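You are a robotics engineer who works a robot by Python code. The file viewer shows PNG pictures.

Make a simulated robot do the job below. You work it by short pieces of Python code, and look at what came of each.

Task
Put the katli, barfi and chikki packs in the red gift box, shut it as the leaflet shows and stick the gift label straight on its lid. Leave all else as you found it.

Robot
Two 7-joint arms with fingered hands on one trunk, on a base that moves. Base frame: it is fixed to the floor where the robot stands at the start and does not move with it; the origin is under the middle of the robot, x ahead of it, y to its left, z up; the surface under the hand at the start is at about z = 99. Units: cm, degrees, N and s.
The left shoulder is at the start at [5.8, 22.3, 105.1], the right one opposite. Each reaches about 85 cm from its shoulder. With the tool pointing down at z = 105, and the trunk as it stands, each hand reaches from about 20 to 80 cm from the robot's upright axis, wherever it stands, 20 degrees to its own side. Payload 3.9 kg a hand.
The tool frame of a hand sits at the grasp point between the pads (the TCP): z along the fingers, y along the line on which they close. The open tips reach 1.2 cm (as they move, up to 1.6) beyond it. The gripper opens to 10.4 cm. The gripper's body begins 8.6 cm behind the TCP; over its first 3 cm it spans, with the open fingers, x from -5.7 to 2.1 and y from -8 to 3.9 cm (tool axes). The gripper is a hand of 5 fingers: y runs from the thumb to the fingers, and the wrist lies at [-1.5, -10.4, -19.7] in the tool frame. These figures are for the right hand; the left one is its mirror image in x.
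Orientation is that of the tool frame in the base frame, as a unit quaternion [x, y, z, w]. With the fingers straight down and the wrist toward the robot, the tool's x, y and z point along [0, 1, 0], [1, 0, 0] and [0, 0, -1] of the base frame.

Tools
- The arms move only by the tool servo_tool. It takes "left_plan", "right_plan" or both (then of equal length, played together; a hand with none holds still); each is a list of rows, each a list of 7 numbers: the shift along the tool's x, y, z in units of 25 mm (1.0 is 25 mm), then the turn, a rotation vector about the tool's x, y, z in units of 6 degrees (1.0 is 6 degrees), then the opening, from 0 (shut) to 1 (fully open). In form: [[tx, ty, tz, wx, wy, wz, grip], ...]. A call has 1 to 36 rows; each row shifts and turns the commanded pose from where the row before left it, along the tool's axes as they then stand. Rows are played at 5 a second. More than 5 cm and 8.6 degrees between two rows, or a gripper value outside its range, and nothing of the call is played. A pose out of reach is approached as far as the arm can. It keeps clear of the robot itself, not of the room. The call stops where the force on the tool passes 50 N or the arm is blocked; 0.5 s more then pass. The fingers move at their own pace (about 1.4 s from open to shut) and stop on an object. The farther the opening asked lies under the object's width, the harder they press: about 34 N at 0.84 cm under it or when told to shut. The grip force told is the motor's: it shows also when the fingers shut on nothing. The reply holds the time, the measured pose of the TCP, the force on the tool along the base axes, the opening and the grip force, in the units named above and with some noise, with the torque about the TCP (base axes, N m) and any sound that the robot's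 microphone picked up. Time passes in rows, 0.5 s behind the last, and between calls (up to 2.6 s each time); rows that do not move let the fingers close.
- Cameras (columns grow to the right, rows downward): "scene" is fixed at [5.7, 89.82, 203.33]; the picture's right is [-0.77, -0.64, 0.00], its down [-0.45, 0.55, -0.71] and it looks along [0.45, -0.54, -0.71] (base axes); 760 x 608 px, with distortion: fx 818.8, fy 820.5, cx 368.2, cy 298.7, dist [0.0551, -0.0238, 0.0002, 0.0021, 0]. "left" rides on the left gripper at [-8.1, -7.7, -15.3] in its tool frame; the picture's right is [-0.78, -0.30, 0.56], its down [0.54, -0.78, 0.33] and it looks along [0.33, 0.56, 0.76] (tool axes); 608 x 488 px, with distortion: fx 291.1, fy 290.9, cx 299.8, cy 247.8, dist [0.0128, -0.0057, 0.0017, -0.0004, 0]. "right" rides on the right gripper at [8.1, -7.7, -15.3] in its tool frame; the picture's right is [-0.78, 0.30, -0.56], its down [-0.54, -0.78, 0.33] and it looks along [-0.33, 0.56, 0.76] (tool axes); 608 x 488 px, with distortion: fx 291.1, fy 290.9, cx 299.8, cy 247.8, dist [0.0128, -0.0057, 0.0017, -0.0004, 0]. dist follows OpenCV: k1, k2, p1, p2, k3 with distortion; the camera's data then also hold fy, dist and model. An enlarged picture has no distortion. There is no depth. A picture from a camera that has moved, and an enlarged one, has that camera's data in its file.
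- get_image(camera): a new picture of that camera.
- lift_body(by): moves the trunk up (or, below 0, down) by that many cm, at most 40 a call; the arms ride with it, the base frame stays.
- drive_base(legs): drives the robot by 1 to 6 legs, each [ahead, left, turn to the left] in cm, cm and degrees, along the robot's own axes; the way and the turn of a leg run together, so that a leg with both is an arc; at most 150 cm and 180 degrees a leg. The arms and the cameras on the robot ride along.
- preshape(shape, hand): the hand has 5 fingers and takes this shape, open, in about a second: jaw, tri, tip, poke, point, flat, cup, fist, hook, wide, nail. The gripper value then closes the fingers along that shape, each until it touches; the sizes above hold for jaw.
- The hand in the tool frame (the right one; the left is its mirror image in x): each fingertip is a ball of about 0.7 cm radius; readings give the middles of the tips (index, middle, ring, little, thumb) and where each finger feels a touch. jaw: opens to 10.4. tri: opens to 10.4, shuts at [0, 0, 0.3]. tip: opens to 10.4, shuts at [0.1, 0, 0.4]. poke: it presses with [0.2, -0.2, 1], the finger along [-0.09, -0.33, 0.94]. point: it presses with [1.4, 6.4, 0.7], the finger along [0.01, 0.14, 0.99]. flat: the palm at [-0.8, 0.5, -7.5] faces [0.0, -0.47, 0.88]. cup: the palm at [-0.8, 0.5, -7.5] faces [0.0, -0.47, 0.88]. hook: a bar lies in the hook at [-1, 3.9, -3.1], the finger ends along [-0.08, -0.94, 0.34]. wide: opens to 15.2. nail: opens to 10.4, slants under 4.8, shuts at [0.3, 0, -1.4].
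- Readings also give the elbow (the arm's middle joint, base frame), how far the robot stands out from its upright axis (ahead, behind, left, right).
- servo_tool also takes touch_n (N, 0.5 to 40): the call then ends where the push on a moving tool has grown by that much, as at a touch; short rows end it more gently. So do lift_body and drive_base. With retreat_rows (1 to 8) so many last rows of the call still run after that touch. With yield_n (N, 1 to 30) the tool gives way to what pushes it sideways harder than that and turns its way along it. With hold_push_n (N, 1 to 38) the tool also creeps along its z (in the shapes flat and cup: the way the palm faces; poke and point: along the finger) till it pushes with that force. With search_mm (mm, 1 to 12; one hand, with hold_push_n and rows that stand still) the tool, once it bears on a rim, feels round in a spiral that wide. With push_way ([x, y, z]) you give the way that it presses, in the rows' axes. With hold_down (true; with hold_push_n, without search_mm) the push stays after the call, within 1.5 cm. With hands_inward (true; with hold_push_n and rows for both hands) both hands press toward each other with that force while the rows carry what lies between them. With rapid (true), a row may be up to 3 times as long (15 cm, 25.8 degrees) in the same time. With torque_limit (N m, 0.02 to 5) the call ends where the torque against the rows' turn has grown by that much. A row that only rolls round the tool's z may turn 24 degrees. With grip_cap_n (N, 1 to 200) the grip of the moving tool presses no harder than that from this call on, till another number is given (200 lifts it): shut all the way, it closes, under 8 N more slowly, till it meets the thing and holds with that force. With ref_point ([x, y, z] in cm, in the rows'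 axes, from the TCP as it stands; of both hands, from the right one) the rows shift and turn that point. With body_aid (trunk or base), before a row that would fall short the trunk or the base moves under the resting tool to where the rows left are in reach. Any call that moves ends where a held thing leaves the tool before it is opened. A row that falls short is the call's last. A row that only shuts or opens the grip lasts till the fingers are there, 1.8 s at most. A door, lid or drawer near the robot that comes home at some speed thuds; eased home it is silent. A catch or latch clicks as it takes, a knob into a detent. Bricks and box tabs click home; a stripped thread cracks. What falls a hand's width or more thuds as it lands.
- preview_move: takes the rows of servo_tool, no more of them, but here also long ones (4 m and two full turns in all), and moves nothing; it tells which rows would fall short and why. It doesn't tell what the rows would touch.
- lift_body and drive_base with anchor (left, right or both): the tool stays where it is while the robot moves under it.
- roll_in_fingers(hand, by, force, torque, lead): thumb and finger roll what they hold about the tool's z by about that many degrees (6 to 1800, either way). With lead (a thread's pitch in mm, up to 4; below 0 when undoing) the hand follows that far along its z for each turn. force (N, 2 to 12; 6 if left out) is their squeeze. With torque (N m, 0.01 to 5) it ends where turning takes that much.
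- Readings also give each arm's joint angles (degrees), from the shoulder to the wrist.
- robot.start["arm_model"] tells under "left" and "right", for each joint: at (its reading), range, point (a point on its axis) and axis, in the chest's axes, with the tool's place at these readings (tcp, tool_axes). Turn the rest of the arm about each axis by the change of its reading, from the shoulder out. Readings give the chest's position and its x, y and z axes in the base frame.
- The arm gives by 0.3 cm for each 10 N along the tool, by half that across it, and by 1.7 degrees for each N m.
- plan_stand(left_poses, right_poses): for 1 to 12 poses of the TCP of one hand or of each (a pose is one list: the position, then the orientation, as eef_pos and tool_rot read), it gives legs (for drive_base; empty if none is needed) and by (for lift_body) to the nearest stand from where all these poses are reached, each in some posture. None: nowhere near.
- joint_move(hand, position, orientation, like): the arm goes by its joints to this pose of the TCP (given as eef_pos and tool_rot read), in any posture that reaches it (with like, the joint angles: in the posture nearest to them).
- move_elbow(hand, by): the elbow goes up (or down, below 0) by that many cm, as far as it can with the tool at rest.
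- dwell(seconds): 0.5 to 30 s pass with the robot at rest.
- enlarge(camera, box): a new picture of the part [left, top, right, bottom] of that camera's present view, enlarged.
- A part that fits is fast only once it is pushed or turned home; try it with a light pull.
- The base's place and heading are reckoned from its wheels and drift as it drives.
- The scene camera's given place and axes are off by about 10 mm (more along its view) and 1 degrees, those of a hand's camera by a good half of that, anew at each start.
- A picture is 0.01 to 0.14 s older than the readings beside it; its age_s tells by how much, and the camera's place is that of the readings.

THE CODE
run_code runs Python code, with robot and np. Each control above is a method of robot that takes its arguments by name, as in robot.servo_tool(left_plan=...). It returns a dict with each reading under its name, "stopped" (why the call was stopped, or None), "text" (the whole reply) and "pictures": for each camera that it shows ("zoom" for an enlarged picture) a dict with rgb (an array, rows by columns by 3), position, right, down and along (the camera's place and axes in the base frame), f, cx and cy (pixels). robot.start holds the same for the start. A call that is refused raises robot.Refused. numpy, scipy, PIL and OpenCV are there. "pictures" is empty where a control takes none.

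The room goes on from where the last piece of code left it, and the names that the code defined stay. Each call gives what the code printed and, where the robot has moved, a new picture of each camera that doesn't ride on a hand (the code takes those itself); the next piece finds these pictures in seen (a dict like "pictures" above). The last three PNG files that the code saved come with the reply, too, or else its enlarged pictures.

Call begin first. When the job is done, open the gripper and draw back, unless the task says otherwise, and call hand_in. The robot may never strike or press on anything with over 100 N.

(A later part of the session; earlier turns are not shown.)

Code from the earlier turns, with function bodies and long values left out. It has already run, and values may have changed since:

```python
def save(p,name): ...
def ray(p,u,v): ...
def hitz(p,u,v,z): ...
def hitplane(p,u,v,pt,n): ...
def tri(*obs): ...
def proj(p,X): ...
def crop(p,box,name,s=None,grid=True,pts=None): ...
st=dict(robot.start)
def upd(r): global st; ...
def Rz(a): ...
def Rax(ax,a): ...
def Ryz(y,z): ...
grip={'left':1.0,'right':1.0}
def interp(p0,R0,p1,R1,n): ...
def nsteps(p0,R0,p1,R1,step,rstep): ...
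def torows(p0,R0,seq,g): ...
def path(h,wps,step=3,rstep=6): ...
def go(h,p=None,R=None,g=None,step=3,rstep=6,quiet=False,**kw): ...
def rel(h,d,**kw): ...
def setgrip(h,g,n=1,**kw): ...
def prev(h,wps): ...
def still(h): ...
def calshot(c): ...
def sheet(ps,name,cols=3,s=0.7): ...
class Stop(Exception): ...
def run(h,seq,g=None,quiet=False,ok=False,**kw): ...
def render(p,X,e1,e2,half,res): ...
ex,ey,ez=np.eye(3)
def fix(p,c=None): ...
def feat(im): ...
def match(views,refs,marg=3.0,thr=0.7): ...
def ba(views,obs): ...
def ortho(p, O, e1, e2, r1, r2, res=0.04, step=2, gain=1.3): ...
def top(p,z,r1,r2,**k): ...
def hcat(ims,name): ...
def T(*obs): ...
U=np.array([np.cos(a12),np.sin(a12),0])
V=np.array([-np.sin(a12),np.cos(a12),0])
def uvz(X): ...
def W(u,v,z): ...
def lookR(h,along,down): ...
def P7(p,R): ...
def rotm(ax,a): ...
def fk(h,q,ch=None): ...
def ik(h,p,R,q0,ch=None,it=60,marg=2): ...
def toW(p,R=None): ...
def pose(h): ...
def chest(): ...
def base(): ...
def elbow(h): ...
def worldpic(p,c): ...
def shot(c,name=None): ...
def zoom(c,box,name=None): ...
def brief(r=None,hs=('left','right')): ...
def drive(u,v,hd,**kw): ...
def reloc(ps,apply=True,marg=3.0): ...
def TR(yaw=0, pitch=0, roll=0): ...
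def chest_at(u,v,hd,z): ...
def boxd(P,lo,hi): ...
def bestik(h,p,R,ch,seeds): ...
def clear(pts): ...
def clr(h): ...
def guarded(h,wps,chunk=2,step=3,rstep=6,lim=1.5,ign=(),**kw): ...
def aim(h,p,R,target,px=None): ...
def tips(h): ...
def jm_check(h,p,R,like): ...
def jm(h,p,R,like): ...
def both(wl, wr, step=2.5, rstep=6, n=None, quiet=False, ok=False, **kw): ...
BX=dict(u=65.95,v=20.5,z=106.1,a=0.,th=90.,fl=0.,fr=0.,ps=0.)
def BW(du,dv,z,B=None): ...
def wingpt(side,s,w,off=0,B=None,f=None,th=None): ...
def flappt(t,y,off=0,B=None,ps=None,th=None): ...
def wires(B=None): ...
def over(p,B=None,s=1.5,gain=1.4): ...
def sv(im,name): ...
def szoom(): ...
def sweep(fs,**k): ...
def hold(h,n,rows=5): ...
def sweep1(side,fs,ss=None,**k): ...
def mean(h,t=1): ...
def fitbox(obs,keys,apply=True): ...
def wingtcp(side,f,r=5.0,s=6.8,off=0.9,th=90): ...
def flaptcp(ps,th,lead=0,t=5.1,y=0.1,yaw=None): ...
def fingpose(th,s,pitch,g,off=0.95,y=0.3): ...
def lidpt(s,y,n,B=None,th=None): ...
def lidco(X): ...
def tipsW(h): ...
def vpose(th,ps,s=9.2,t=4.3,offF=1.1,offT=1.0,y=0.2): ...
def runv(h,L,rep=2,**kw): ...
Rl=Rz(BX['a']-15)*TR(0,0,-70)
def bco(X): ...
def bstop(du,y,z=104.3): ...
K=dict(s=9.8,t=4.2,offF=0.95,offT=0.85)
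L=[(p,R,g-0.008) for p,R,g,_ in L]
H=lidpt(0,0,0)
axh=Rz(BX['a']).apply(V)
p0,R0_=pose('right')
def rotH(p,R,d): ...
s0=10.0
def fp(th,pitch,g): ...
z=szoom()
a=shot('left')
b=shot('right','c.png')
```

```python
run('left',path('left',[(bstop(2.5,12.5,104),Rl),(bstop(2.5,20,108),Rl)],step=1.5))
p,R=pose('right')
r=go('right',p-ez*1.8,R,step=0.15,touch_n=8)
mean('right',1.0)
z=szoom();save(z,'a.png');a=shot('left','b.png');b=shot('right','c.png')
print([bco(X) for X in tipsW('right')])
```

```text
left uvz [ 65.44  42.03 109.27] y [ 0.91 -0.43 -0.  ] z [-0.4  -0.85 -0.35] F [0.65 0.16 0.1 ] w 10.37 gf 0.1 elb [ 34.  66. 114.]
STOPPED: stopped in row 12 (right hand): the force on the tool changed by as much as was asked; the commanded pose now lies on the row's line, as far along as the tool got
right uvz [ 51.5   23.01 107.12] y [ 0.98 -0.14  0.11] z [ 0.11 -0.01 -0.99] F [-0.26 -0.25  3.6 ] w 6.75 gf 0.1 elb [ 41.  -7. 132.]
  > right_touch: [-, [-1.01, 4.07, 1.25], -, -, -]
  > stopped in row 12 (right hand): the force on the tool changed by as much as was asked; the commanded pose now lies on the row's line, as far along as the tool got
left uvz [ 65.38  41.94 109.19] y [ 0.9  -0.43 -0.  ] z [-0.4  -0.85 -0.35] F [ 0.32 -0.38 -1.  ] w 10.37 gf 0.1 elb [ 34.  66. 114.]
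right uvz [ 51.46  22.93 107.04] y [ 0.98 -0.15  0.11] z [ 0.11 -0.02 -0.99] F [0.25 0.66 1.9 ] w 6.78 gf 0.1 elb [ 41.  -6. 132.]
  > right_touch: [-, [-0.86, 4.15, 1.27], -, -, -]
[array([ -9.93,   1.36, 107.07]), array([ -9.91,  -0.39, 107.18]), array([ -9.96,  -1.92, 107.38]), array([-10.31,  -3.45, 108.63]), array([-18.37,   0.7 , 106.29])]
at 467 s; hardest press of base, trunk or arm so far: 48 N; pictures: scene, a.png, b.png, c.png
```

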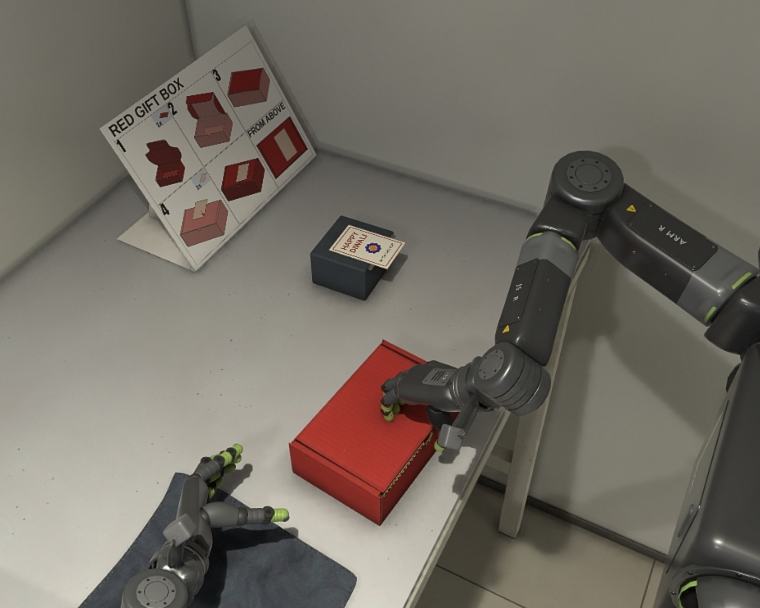

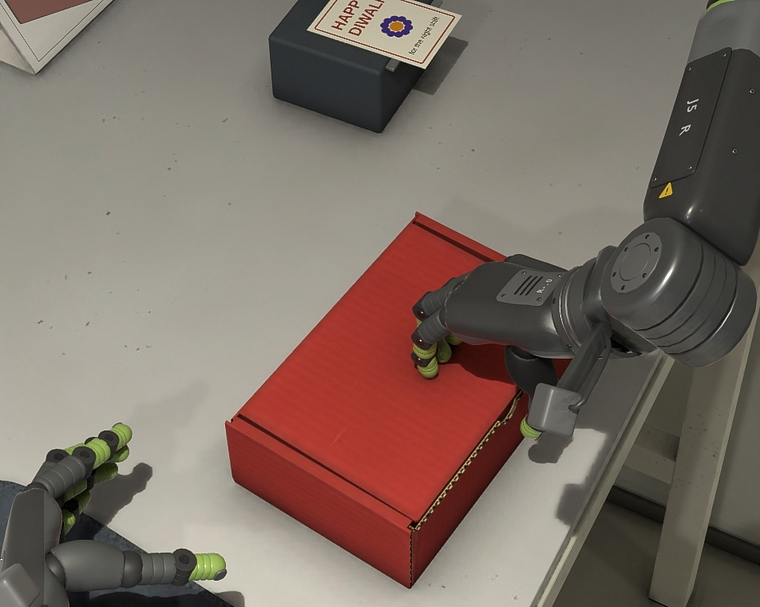

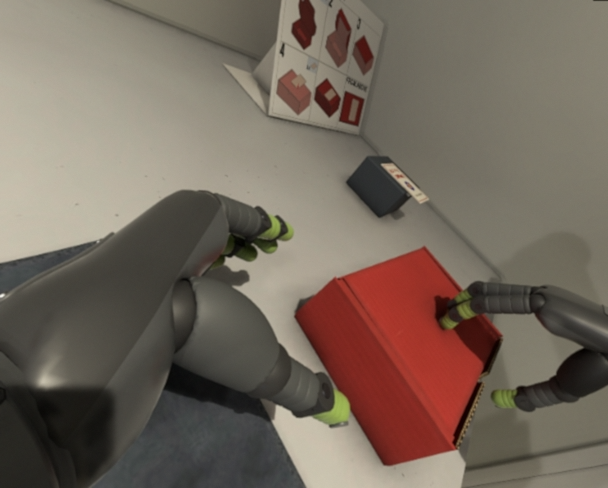

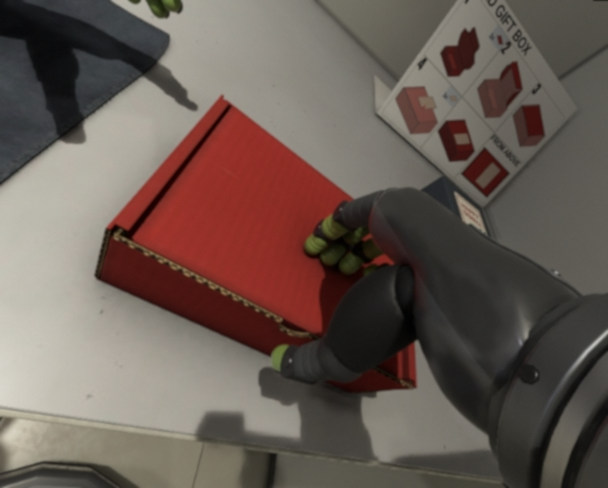

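```python
p,R=pose('right')
r=go('right',p+ez*1.5,R,step=0.2)
mean('right',2.0)
z=szoom();save(z,'a.png');a=zoom('left',[280,220,560,480],'b.png');b=shot('right','c.png')
```

```text
right uvz [ 51.4   23.03 108.5 ] y [ 0.98 -0.15  0.1 ] z [ 0.1  -0.02 -0.99] F [ 0.05 -0.22 -0.2 ] w 6.72 gf 0.1 elb [ 40.  -7. 133.]
left uvz [ 65.37  41.94 109.19] y [ 0.9  -0.43 -0.  ] z [-0.4  -0.85 -0.35] F [ 0.   0.  -0.3] w 10.37 gf 0.1 elb [ 34.  66. 114.]
right uvz [ 51.41  23.04 108.49] y [ 0.98 -0.15  0.1 ] z [ 0.1  -0.02 -0.99] F [ 0.92 -0.   -0.1 ] w 6.72 gf 0.0 elb [ 40.  -7. 133.]
at 471 s; hardest press of base, trunk or arm so far: 48 N; pictures: scene, a.png, b.png, c.png
```

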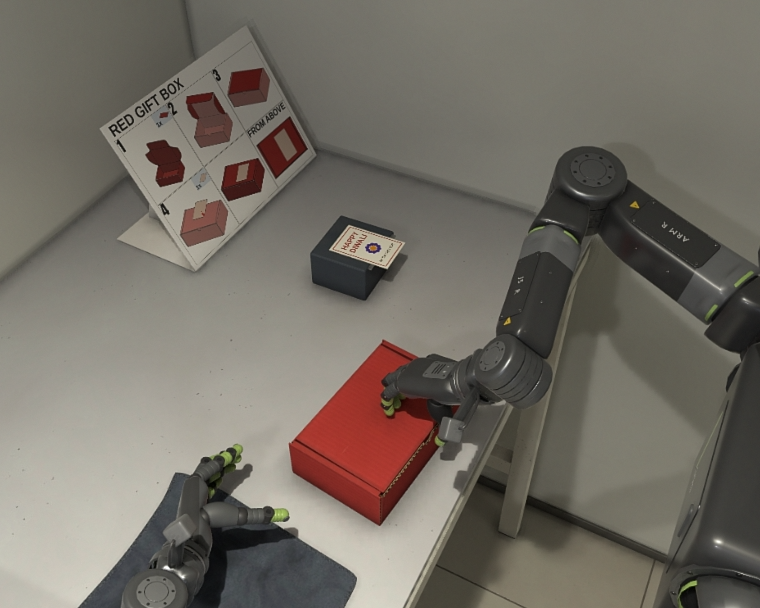

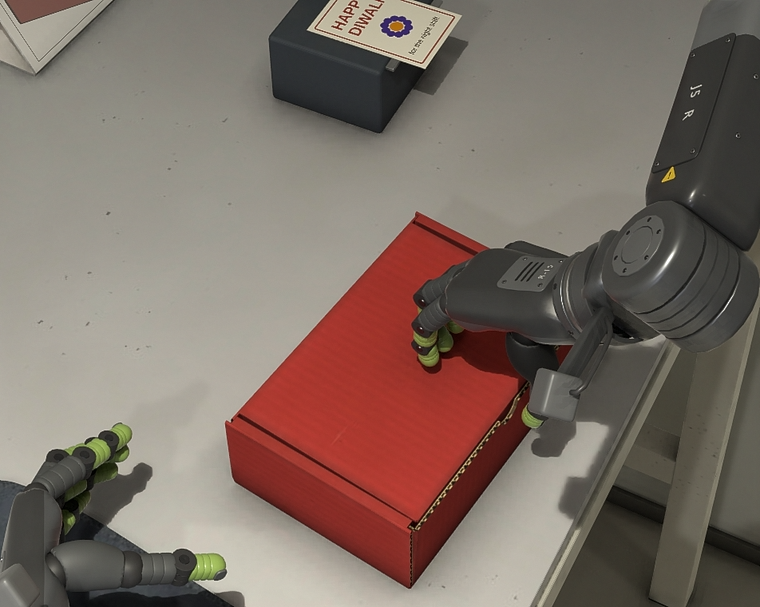

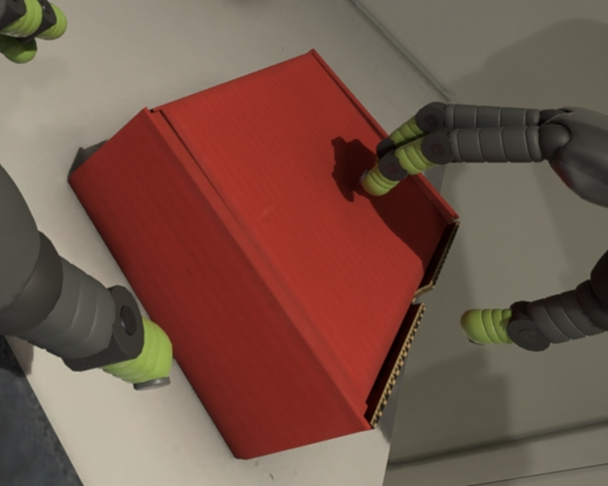

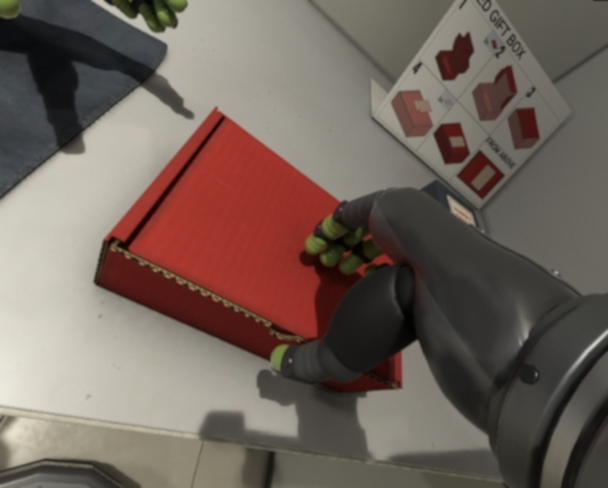

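```python
guarded('right',[(W(52,18,116),TR(-8,10)),(W(58,-2,116),TR(0,20)),(W(64,-14,110),TR(0,35))],chunk=4,g=0.5)
still('right');b=shot('right','b.png');reloc([b],False);z1=zoom('right',[80,130,360,410],'c.png')
zs=zoom('scene',[300,205,420,305],'a.png')
```

```text
right uvz [ 63.9  -13.98 110.05] y [0.82 0.   0.58] z [ 0.58  0.   -0.82] F [ 0.63  0.06 -0.3 ] w 5.22 gf 0.0 elb [ 17. -28. 127.]
{'lid': 23.4, 'leaf': 60.6, 'table': 16.6, 'wall': 8.5, 'box': 23.2, 'mach': 86.3} [94.0, 80.5, -106.6, 108.8, 11.3, -28.2, 82.7]
reloc 8 ['lab1', 'lab2', 'leaf00', 'leaf01', 'leaf10', 'leaf11', 'leaf20', 'leaf21'] dx,dy,dyaw,dz [-0.12  0.07 -0.11  0.1 ] rms 0.13596345527508075
at 478 s; hardest press of base, trunk or arm so far: 48 N; pictures: scene, b.png, c.png, a.png
```

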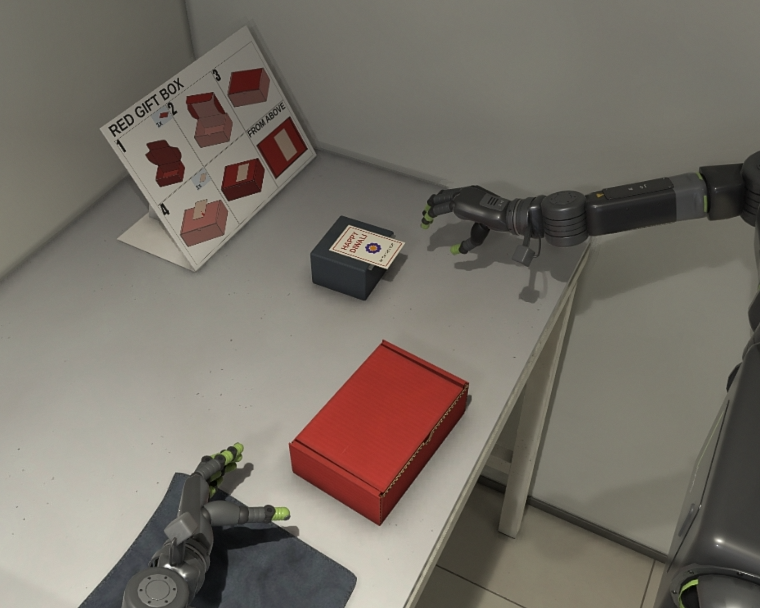

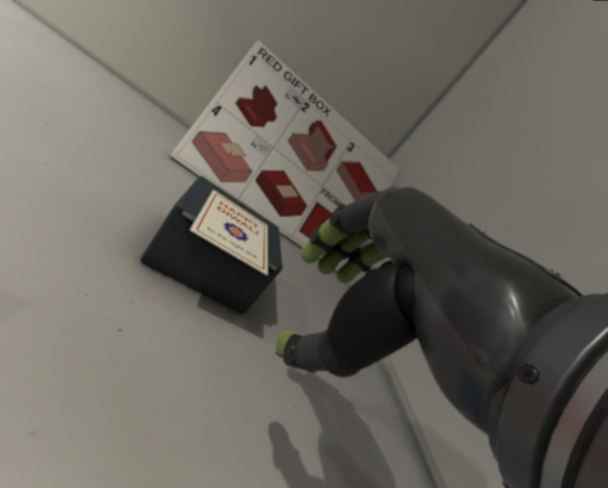

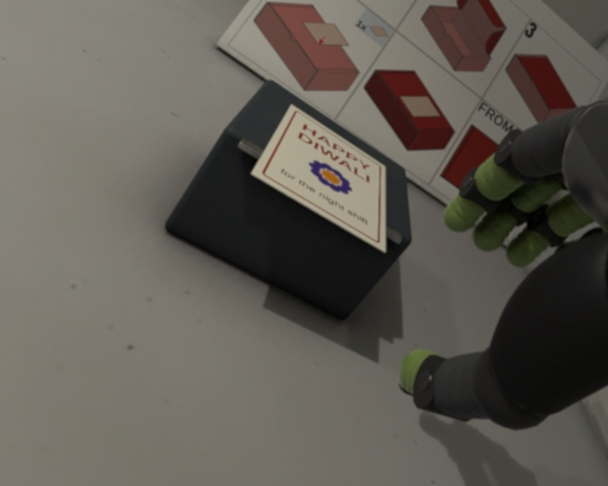

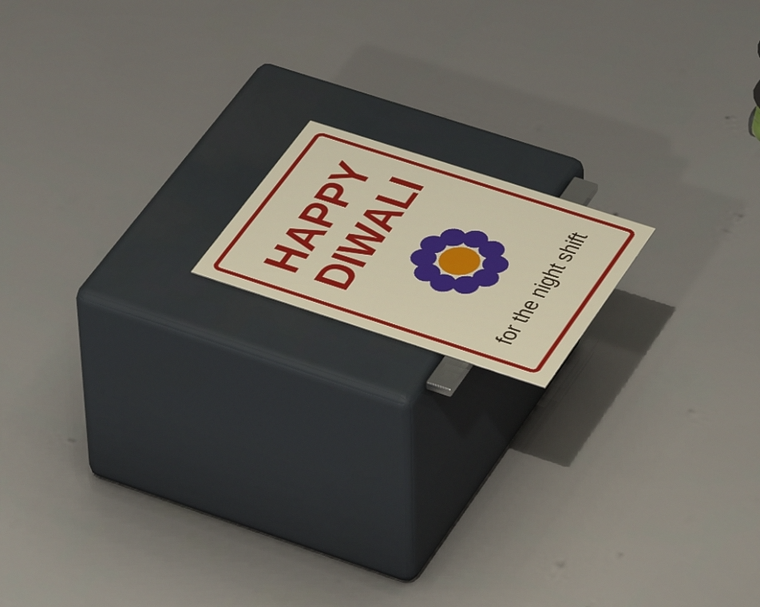

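```python
for n,ob in dict(FL=((zs,546,388),(z1,251,175)),FR=((zs,656,229),(z1,386,251)),BL=((zs,191,272),(z1,292,105)),BR=((zs,310,121),(z1,385,166)),lipL=((zs,449,396),(z1,237,147)),dispL=((zs,410,581),(z1,166,228))).items():
    X,e=T(*ob);print(n,uvz(X),e,uvz(hitz(fix(zs),*ob[0][1:],106.52)))
guarded('left',[(W(60,48,118),TR(-20,0,-50))],chunk=6)
guarded('right',[(W(66,-9,112),TR(0,45))],chunk=6)
drive(3,26.5,0)
r=upd(robot.preshape(shape='tri',hand='right'));brief(r,('right',));grip['right']=1.0
setgrip('right',0.0,grip_cap_n=6);print(st['right_fingertips'])
setgrip('right',0.35);print(st['right_fingertips'])
still('right');b=shot('right','b.png');reloc([b]);reloc([b],marg=1.5)
```

```text
FL [ 70.15  -5.61 106.52] [0.05 0.05] [ 70.19  -5.68 106.52]
FR [ 70.33 -13.07 106.68] [0.02 0.02] [ 70.42 -13.27 106.52]
BL [ 81.6   -5.29 106.49] [0.02 0.02] [ 81.6   -5.3  106.52]
BR [ 81.76 -12.77 106.57] [0.04 0.04] [ 81.81 -12.87 106.52]
lipL [ 72.59  -4.34 106.18] [0.07 0.07] [ 72.48  -4.11 106.52]
dispL [73.46 -3.47 99.21] [0.03 0.03] [ 69.98   2.92 106.52]
left uvz [ 59.85  48.12 118.11] y [ 0.94 -0.22  0.26] z [-0.   -0.77 -0.64] F [0.09 0.39 0.2 ] w 10.37 gf 0.1 elb [ 24.  77. 119.]
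{'lid': 27.8, 'leaf': 83.3, 'table': 20.3, 'wall': 85.0, 'box': 34.3, 'mach': 14.7} [52.7, 62.4, -40.0, 97.8, 111.4, -46.6, 13.6]
right uvz [ 65.99  -8.95 112.06] y [ 0.71 -0.01  0.71] z [ 0.71 -0.   -0.71] F [ 0.41  0.01 -0.4 ] w 5.22 gf 0.2 elb [ 20. -27. 126.]
{'lid': 20.0, 'leaf': 59.7, 'table': 14.9, 'wall': 9.4, 'box': 18.0, 'mach': 86.4} [85.2, 74.8, -100.3, 111.9, -10.9, -38.2, 101.6]
left uvz [ 53.82  48.25 118.  ] y [ 0.94 -0.22  0.26] z [ 0.   -0.77 -0.64] F [-1.3  0.6 -0.1] w 10.37 gf 0.1 elb [ 18.  78. 119.]
right uvz [ 60.02  -8.73 111.92] y [ 0.71 -0.01  0.71] z [ 0.71 -0.   -0.71] F [ 0.62  0.47 -0.3 ] w 5.22 gf 0.1 elb [ 15. -27. 126.]
base [ 2.66 26.89  0.  ] 0.1656651861862386 [61.0, 30.6, 58.3, 60.3]
right uvz [ 60.19  -8.61 111.88] y [ 0.71 -0.01  0.71] z [ 0.71 -0.   -0.71] F [0.09 0.39 0.2 ] w 10.31 gf 0.0 elb [ 15. -27. 126.]
right uvz [ 60.17  -8.61 111.89] y [ 0.71 -0.01  0.71] z [ 0.71 -0.   -0.71] F [0.76 0.65 1.2 ] w 0.0 gf 6.3 elb [ 15. -27. 126.]
[[0.92, 0.3, 0.46], [-0.89, 0.27, 0.46], [-2.53, -0.74, -5.76], [-3.71, -0.8, -6.23], [0.01, -0.63, 0.28]]
right uvz [ 60.19  -8.84 111.92] y [ 0.71 -0.01  0.71] z [ 0.71 -0.   -0.71] F [ 0.42 -0.4  -0.6 ] w 3.55 gf 0.0 elb [ 14. -27. 126.]
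[[0.81, 2.52, 0.37], [-0.88, 2.48, 0.42], [-2.56, -0.72, -5.65], [-3.63, -0.78, -6.25], [-0.08, -2.61, 0.23]]
reloc 6 ['lab1', 'lab2', 'leaf00', 'leaf01', 'leaf10', 'leaf11'] dx,dy,dyaw,dz [-0.05  0.11 -0.1   0.04] rms 0.06647375394958452
reloc 6 ['lab1', 'lab2', 'leaf00', 'leaf01', 'leaf10', 'leaf11'] dx,dy,dyaw,dz [-0.    0.   -0.    0.04] rms 0.057885456628626035
at 491 s; hardest press of base, trunk or arm so far: 48 N; pictures: scene, b.png
```

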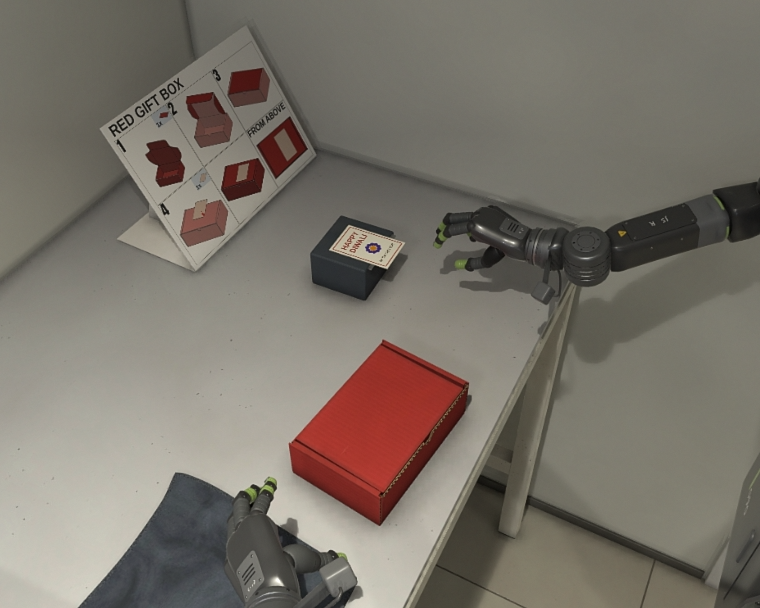

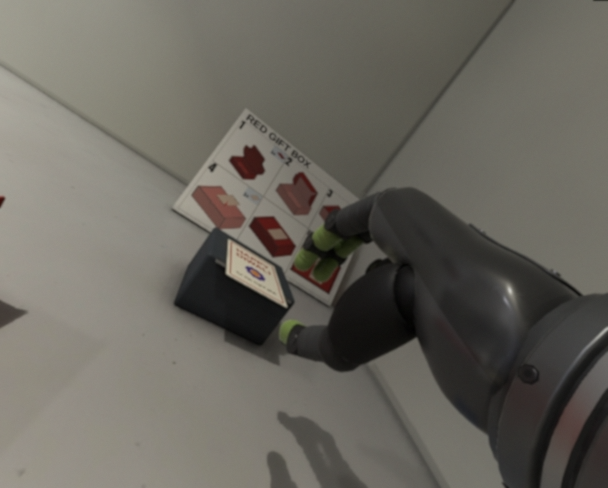

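```python
la=1.8;dl=Rz(la).apply(U)
PIN=W(70.27,-9.42,106.53)+dl*1.2
def pinchpose(P,pitch,yaw):
    R=Rz(yaw)*TR(0,pitch);return P-R.apply([0,-0.15,0.37]),R
pL,RLb=pinchpose(PIN,62,la)
prev('right',[(pL-dl*5+ez*1,RLb),(pL,RLb),(pL+ez*6-dl*1.5,RLb),pinchpose(W(60,0,117),80,0),pinchpose(W(52,22,113),80,-8),pinchpose(W(52,22,108.3),78,-8)])
guarded('right',[(pL-dl*5+ez*2,RLb)],chunk=3,step=1.5)
r=go('right',pL-dl*4+ez*0.2,RLb,step=0.5,touch_n=5)
if r['stopped']: raise Stop('touch')
r=go('right',pL,RLb,step=0.5,touch_n=5)
print(tips('right'),clr('right'))
zs=zoom('scene',[320,205,480,325],'a.png');z1=zoom('right',[170,200,400,420],'b.png')
```

```text
every row is in reach
right fingertips at the last pose, as now bent (base frame): [[46.7, 34.1, 110.9], [46.9, 32.3, 110.9], [40.5, 30.2, 109.0], [40.0, 29.0, 109.0], [45.6, 33.1, 105.9]]
right uvz [ 66.26  -9.47 108.89] y [0.47 0.01 0.88] z [ 0.88  0.03 -0.47] F [ 0.08 -0.53 -0.2 ] w 3.55 gf 0.1 elb [ 19. -24. 121.]
{'lid': 21.3, 'leaf': 58.0, 'table': 5.3, 'wall': 12.3, 'box': 15.9, 'mach': 88.7} [67.5, 63.9, -92.4, 91.7, -56.5, -41.9, 138.9]
right uvz [ 67.1   -9.65 107.05] y [0.47 0.01 0.88] z [ 0.88  0.03 -0.47] F [ 0.03 -0.31  0.5 ] w 3.55 gf 0.1 elb [ 20. -23. 120.]
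right uvz [ 71.2   -9.18 106.72] y [0.48 0.02 0.88] z [ 0.88  0.03 -0.48] F [-0.58 -0.28 -0.1 ] w 3.55 gf 0.0 elb [ 23. -21. 120.]
[[ 72.7   -8.32 108.76]
 [ 72.78 -10.01 108.7 ]
 [ 65.98 -11.91 108.78]
 [ 65.46 -12.99 109.02]
 [ 70.17  -9.3  104.32]] {'lid': 17.2, 'leaf': 52.8, 'table': 3.4, 'wall': 15.3, 'box': 14.6, 'mach': 88.7}
at 496 s; hardest press of base, trunk or arm so far: 48 N; pictures: scene, a.png, b.png
```

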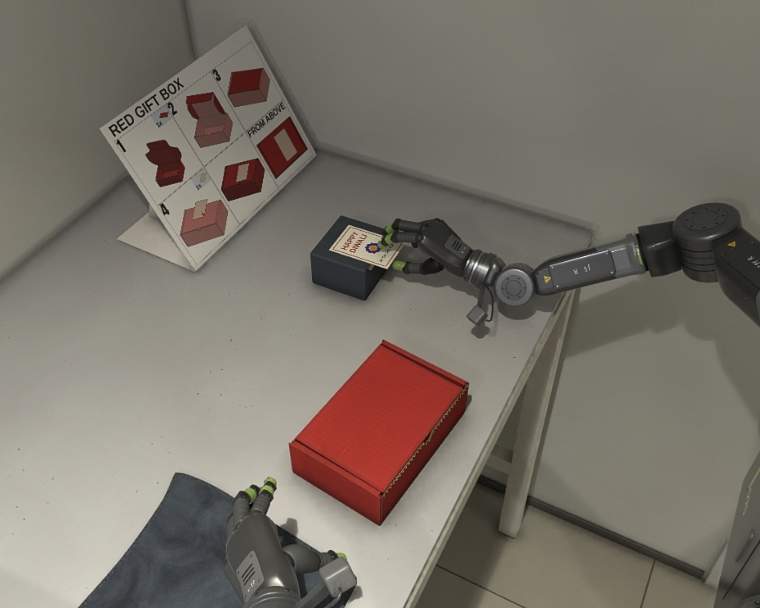

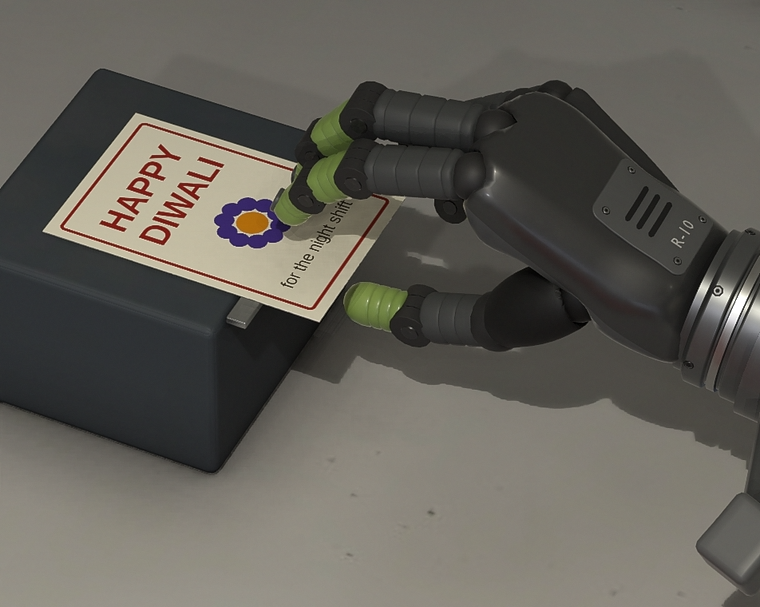

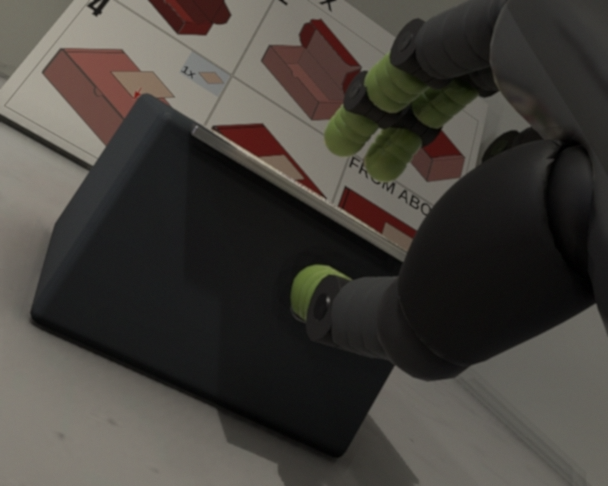

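```python
go('right',pL,RLb,step=0.5)
setgrip('right',0.15)
setgrip('right',0.0,grip_cap_n=10);print(tips('right'))
zs=zoom('scene',[320,205,480,325],'a.png')
r=go('right',pL+ez*1.2-dl*0.2,RLb,step=0.2)
mean('right',0.6)
zs=zoom('scene',[320,205,480,325],'b.png');z1=zoom('right',[170,200,400,420],'c.png')
```

```text
right uvz [ 71.2   -9.61 106.82] y [0.47 0.01 0.88] z [ 0.88  0.03 -0.47] F [-0.7  -0.35  0.7 ] w 3.55 gf 0.0 elb [ 23. -21. 120.]
right uvz [ 71.19  -9.61 106.81] y [0.47 0.01 0.88] z [ 0.88  0.03 -0.47] F [ 0.97  0.19 -0.5 ] w 1.58 gf 0.1 elb [ 23. -21. 120.]
right uvz [ 71.2   -9.58 106.82] y [0.47 0.01 0.88] z [ 0.88  0.03 -0.47] F [-0.02  0.82 -0.1 ] w 0.05 gf 10.5 elb [ 23. -21. 120.]
  > right_touch: [[0.81, 0.13, 0.61], [-0.64, 0.35, 0.88], -, -, [0.0, -0.63, -0.68]]
[[ 71.79  -8.8  107.2 ]
 [ 71.89 -10.5  107.17]
 [ 65.86 -12.3  108.91]
 [ 65.33 -13.4  109.09]
 [ 71.09  -9.55 105.96]]
right uvz [ 71.12  -9.35 108.04] y [0.47 0.01 0.88] z [ 0.88  0.03 -0.47] F [0.14 0.17 0.6 ] w 0.03 gf 9.5 elb [ 23. -21. 120.]
  > right_touch: [[0.81, 0.12, 0.59], [-0.84, 0.11, 0.54], -, -, [0.04, -0.22, -0.01]]
left uvz [ 53.96  48.32 118.07] y [ 0.94 -0.22  0.26] z [-0.   -0.77 -0.64] F [-0.23  0.36  0.  ] w 10.37 gf 0.1 elb [ 18.  78. 118.]
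right uvz [ 71.12  -9.35 108.04] y [0.47 0.01 0.88] z [ 0.88  0.03 -0.47] F [-0.19  0.97 -0.6 ] w 0.03 gf 10.3 elb [ 23. -21. 120.]
  > right_touch: [[0.8, 0.11, 0.62], [-0.87, 0.1, 0.52], -, -, [0.0, -0.3, 0.03]]
at 502 s; hardest press of base, trunk or arm so far: 48 N; pictures: scene, a.png, b.png, c.png
```

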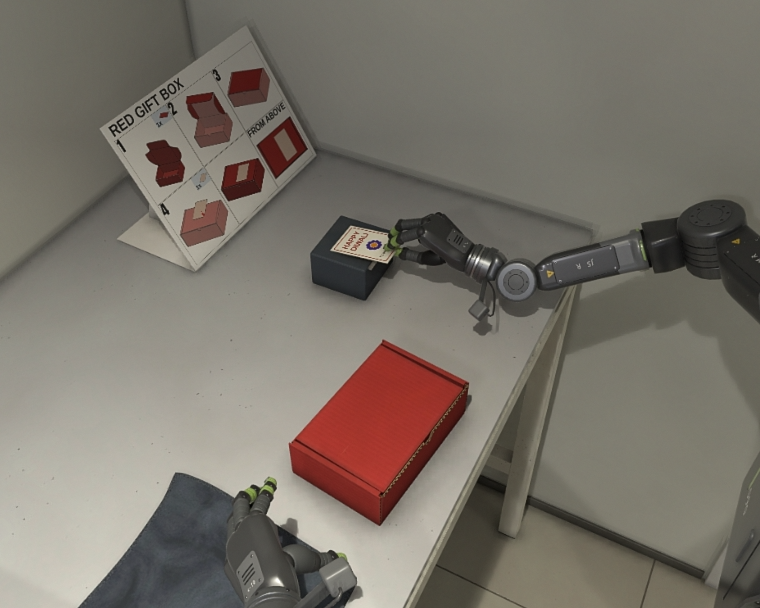

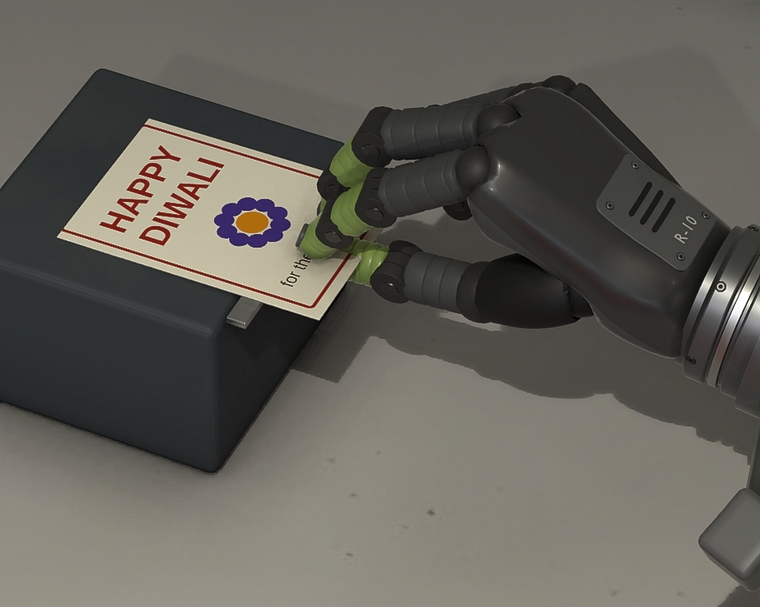

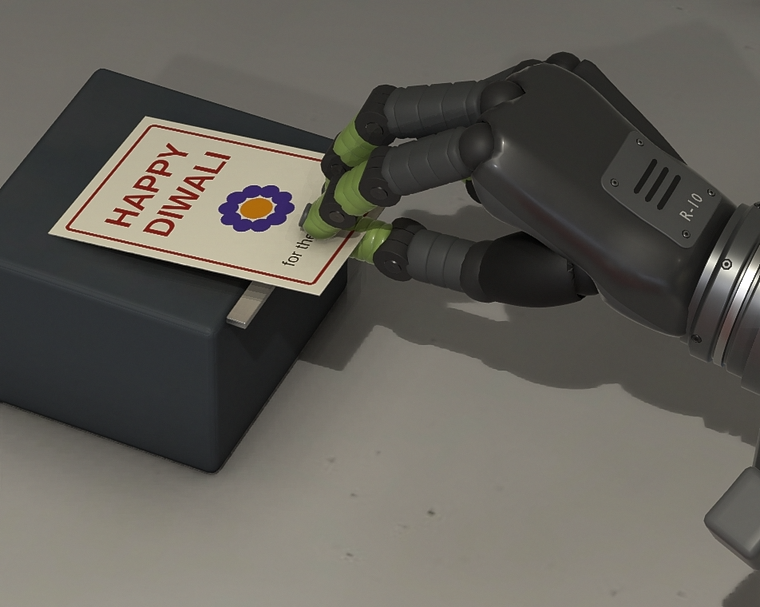

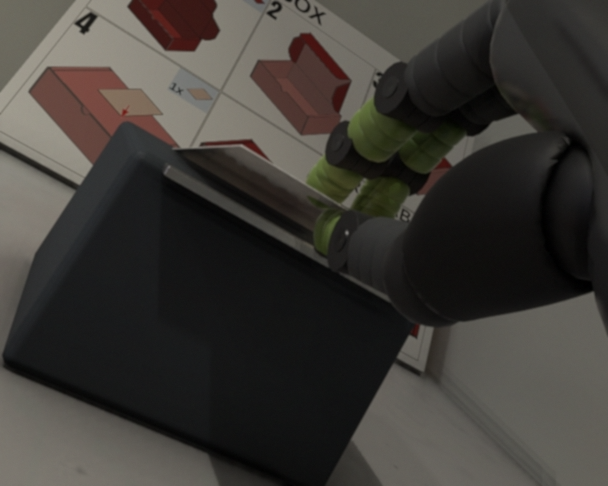

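```python
seq=[(pL+ez*10.3*np.sin(np.radians(t))+dl*10.3*(1-np.cos(np.radians(t)))*0.6,RLb) for t in np.arange(8,31,2)]
run('right',seq)
zs=zoom('scene',[320,185,480,305],'a.png')
p,R=pose('right');P=p+R.apply([0,-0.15,0.37])
run('right',path('right',[pinchpose(P+ez*2-dl*0.5,66,la),pinchpose(P+ez*5-dl*3,78,la)],step=0.6,rstep=2))
zs=zoom('scene',[320,185,480,305],'b.png');z1=shot('right','c.png')
```

```text
right uvz [ 72.    -9.31 112.02] y [0.47 0.01 0.88] z [ 0.88  0.02 -0.47] F [ 0.49 -0.11 -0.2 ] w 0.01 gf 10.5 elb [ 22. -22. 121.]
  > right_touch: [[0.82, -0.04, 0.28], [-0.91, 0.13, 0.27], -, -, [-0.05, 0.02, 0.18]]
right uvz [ 68.84  -9.28 116.9 ] y [0.21 0.01 0.98] z [ 0.98  0.03 -0.21] F [-0.93  0.42 -0.8 ] w 0.0 gf 9.5 elb [ 21. -23. 121.]
  > right_touch: [[0.79, -0.02, 0.34], [-0.94, 0.14, 0.31], -, -, [-0.04, 0.02, 0.28]]
at 507 s; hardest press of base, trunk or arm so far: 48 N; pictures: scene, a.png, b.png, c.png
```

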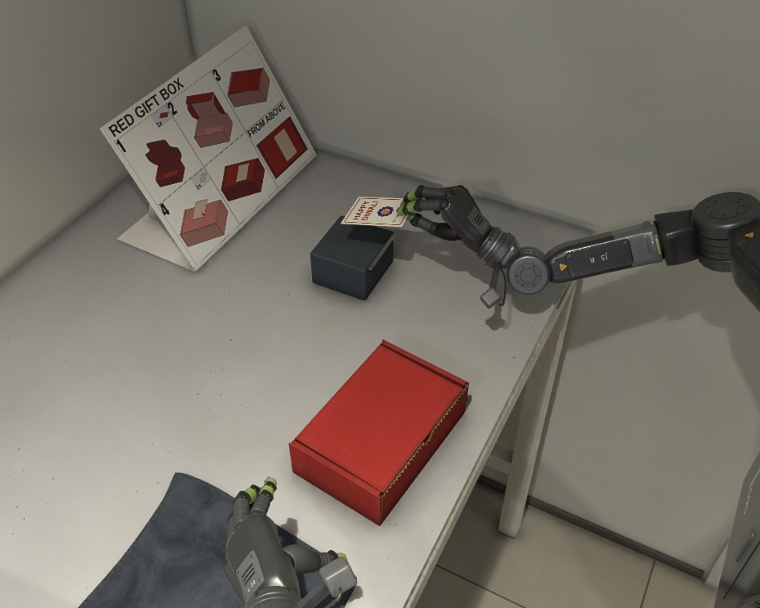

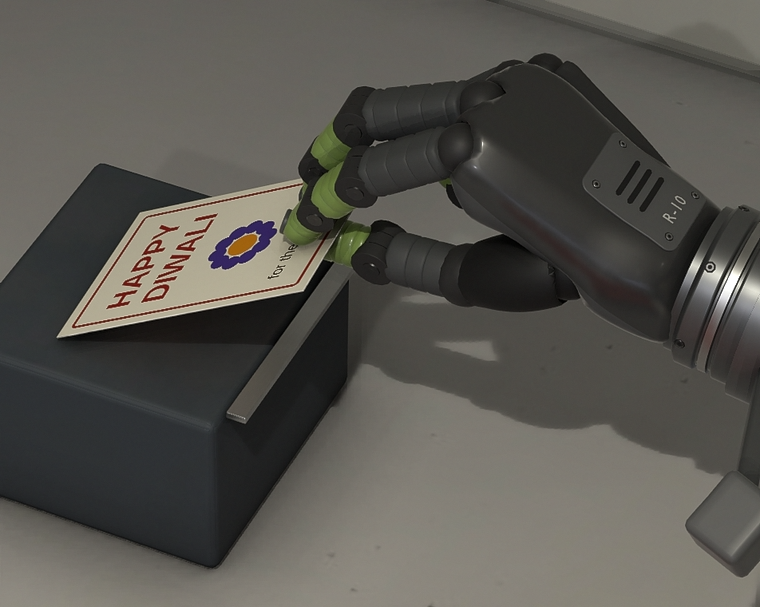

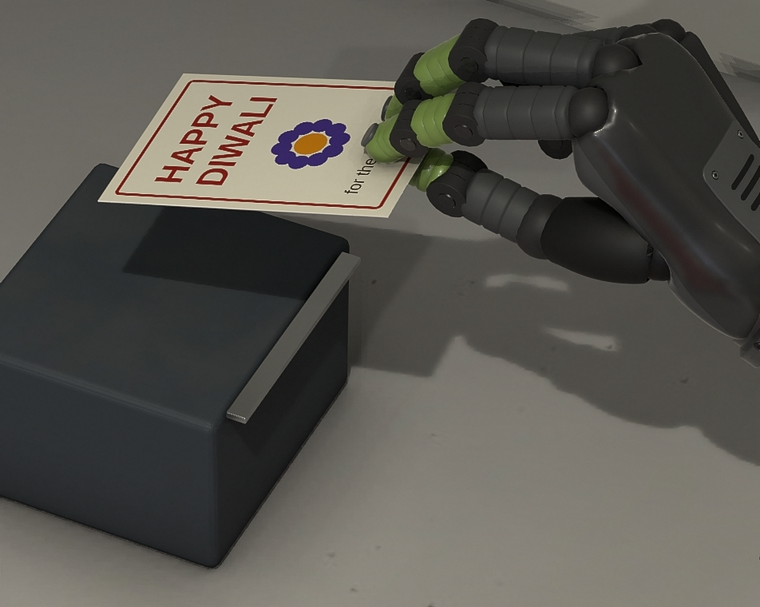

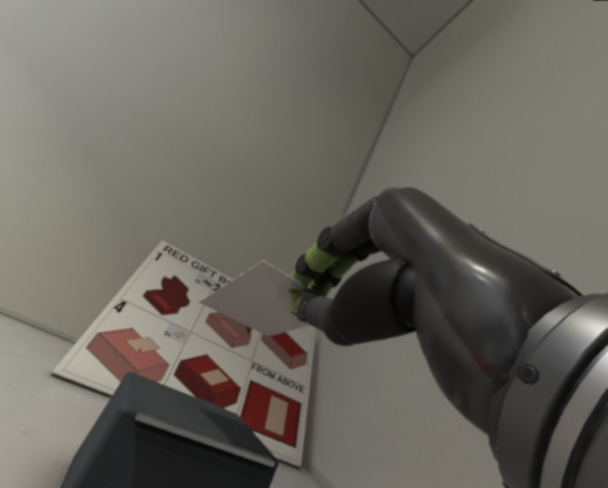

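```python
guarded('left',[(W(54,38,122),TR(-20,5))],chunk=6,g=0.12)
still('left');a=shot('left','c.png');reloc([a],False);zs=zoom('scene',[270,320,490,540])
hcat([ortho(zs,W(0,0,106.0),U,V,(44,70),(4,38),res=0.035,gain=1.3)],'a.png')
al=zoom('left',[280,130,600,450])
hcat([ortho(al,W(0,0,106.0),U,V,(44,70),(4,38),res=0.035,gain=1.3)],'b.png')
```

```text
left uvz [ 53.92  37.85 122.08] y [ 0.94 -0.34  0.08] z [ 0.09 -0.01 -1.  ] F [ 0.29 -0.99 -0.9 ] w 1.16 gf 0.0 elb [ 31.  68. 127.]
  > right_touch: [[0.76, -0.14, 0.23], [-0.81, 0.03, 0.2], -, -, [0.09, -0.13, 0.34]]
{'lid': 23.7, 'leaf': 80.5, 'table': 25.5, 'wall': 80.3, 'box': 31.9, 'mach': 21.6} [88.9, 37.3, -62.7, 104.4, 65.6, -86.4, 41.4]
reloc 1 ['leaf00'] dx,dy,dyaw,dz [ 0.38  0.07 -0.   -0.  ] rms 7.562714870658011e-10
at 511 s; hardest press of base, trunk or arm so far: 48 N; pictures: scene, c.png, a.png, b.png
```

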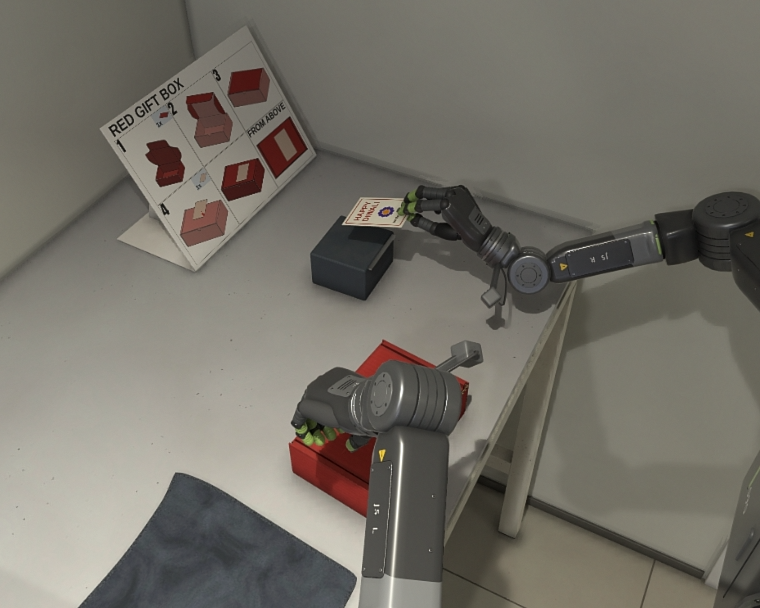

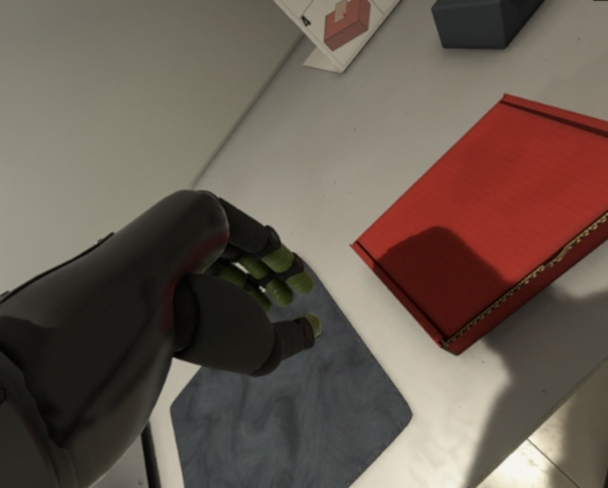

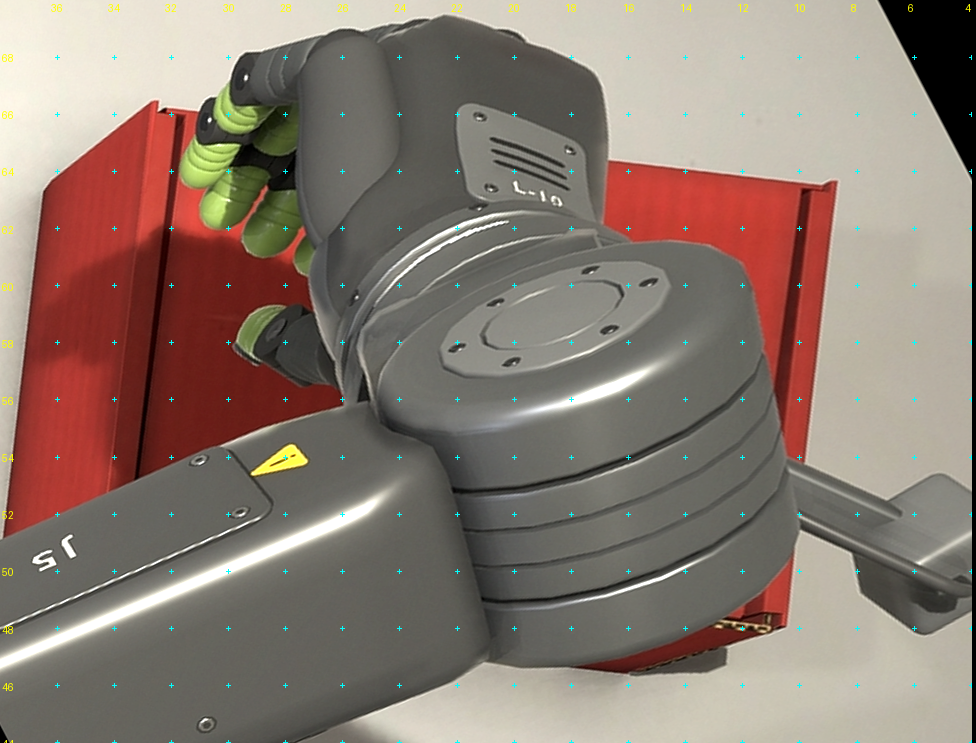

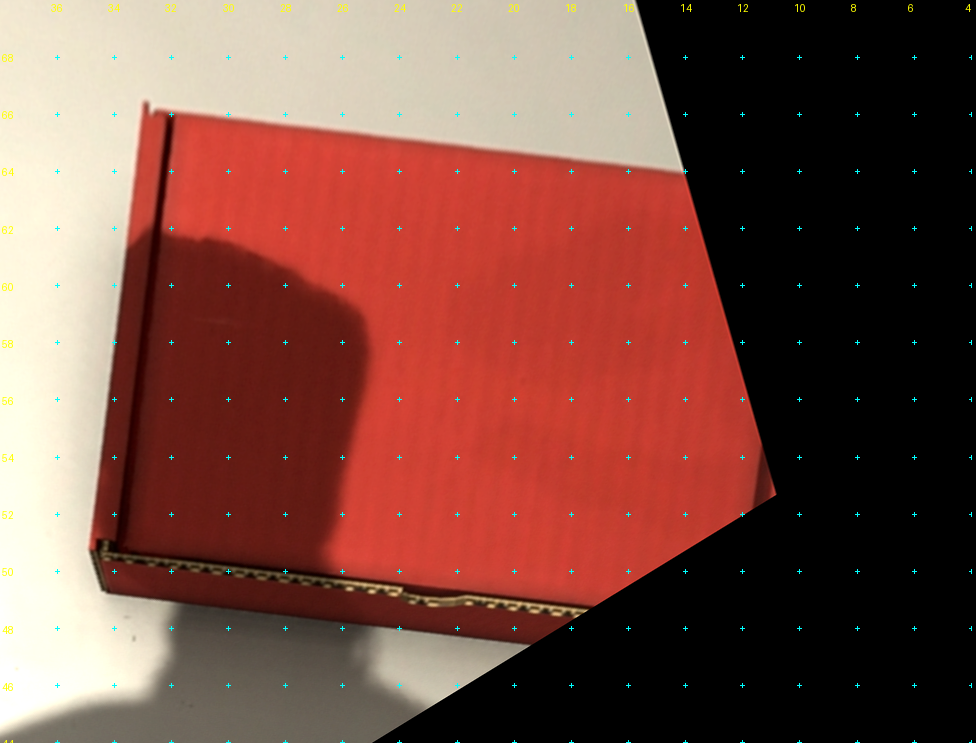

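```python
guarded('left',[(W(54,47,119),TR(-10,0,-45)),(W(57,45,116),TR(-10,0,-70))],chunk=6)
CL=W(57.2,21.8,106.0);ba_=-6.8;db=Rz(ba_).apply(U);nb=Rz(ba_).apply(V)
guarded('right',[pinchpose(W(60,-2,117),78,0),pinchpose(CL-db*4.6+ez*10,78,ba_),pinchpose(CL-db*4.6+ez*6,78,ba_)],chunk=5,step=2.5,ign=('box','lid'))
still('right')
zs=zoom('scene',[300,340,480,500],'a.png');al=zoom('left',[330,210,560,420],'b.png');br=zoom('right',[170,230,370,390],'c.png')
```

```text
left uvz [ 57.07  45.19 115.95] y [ 0.98 -0.07  0.16] z [-0.01 -0.94 -0.34] F [ 0.18 -0.55 -0.4 ] w 1.16 gf 0.1 elb [ 19.  75. 114.]
  > right_touch: [[0.74, -0.09, 0.27], [-0.86, -0.03, 0.35], -, -, [-0.05, -0.08, 0.31]]
{'lid': 27.5, 'leaf': 82.4, 'table': 15.2, 'wall': 85.4, 'box': 29.7, 'mach': 17.1} [43.6, 53.3, -35.7, 92.2, 117.8, -38.3, 17.7]
right uvz [ 52.27  22.3  112.41] y [ 0.2  -0.02  0.98] z [ 0.97 -0.11 -0.2 ] F [ 0.51 -0.01  0.2 ] w 0.0 gf 9.8 elb [ 29.  -7. 110.]
  > right_touch: [[0.86, -0.14, 0.33], [-0.94, 0.09, 0.22], -, -, [0.09, -0.1, 0.27]]
{'lid': 29.9, 'leaf': 71.4, 'table': 9.4, 'wall': 29.6, 'box': 14.4, 'mach': 61.7} [56.4, 23.7, -94.4, 111.6, -60.3, -98.4, 91.1]
at 523 s; hardest press of base, trunk or arm so far: 48 N; pictures: scene, a.png, b.png, c.png
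```

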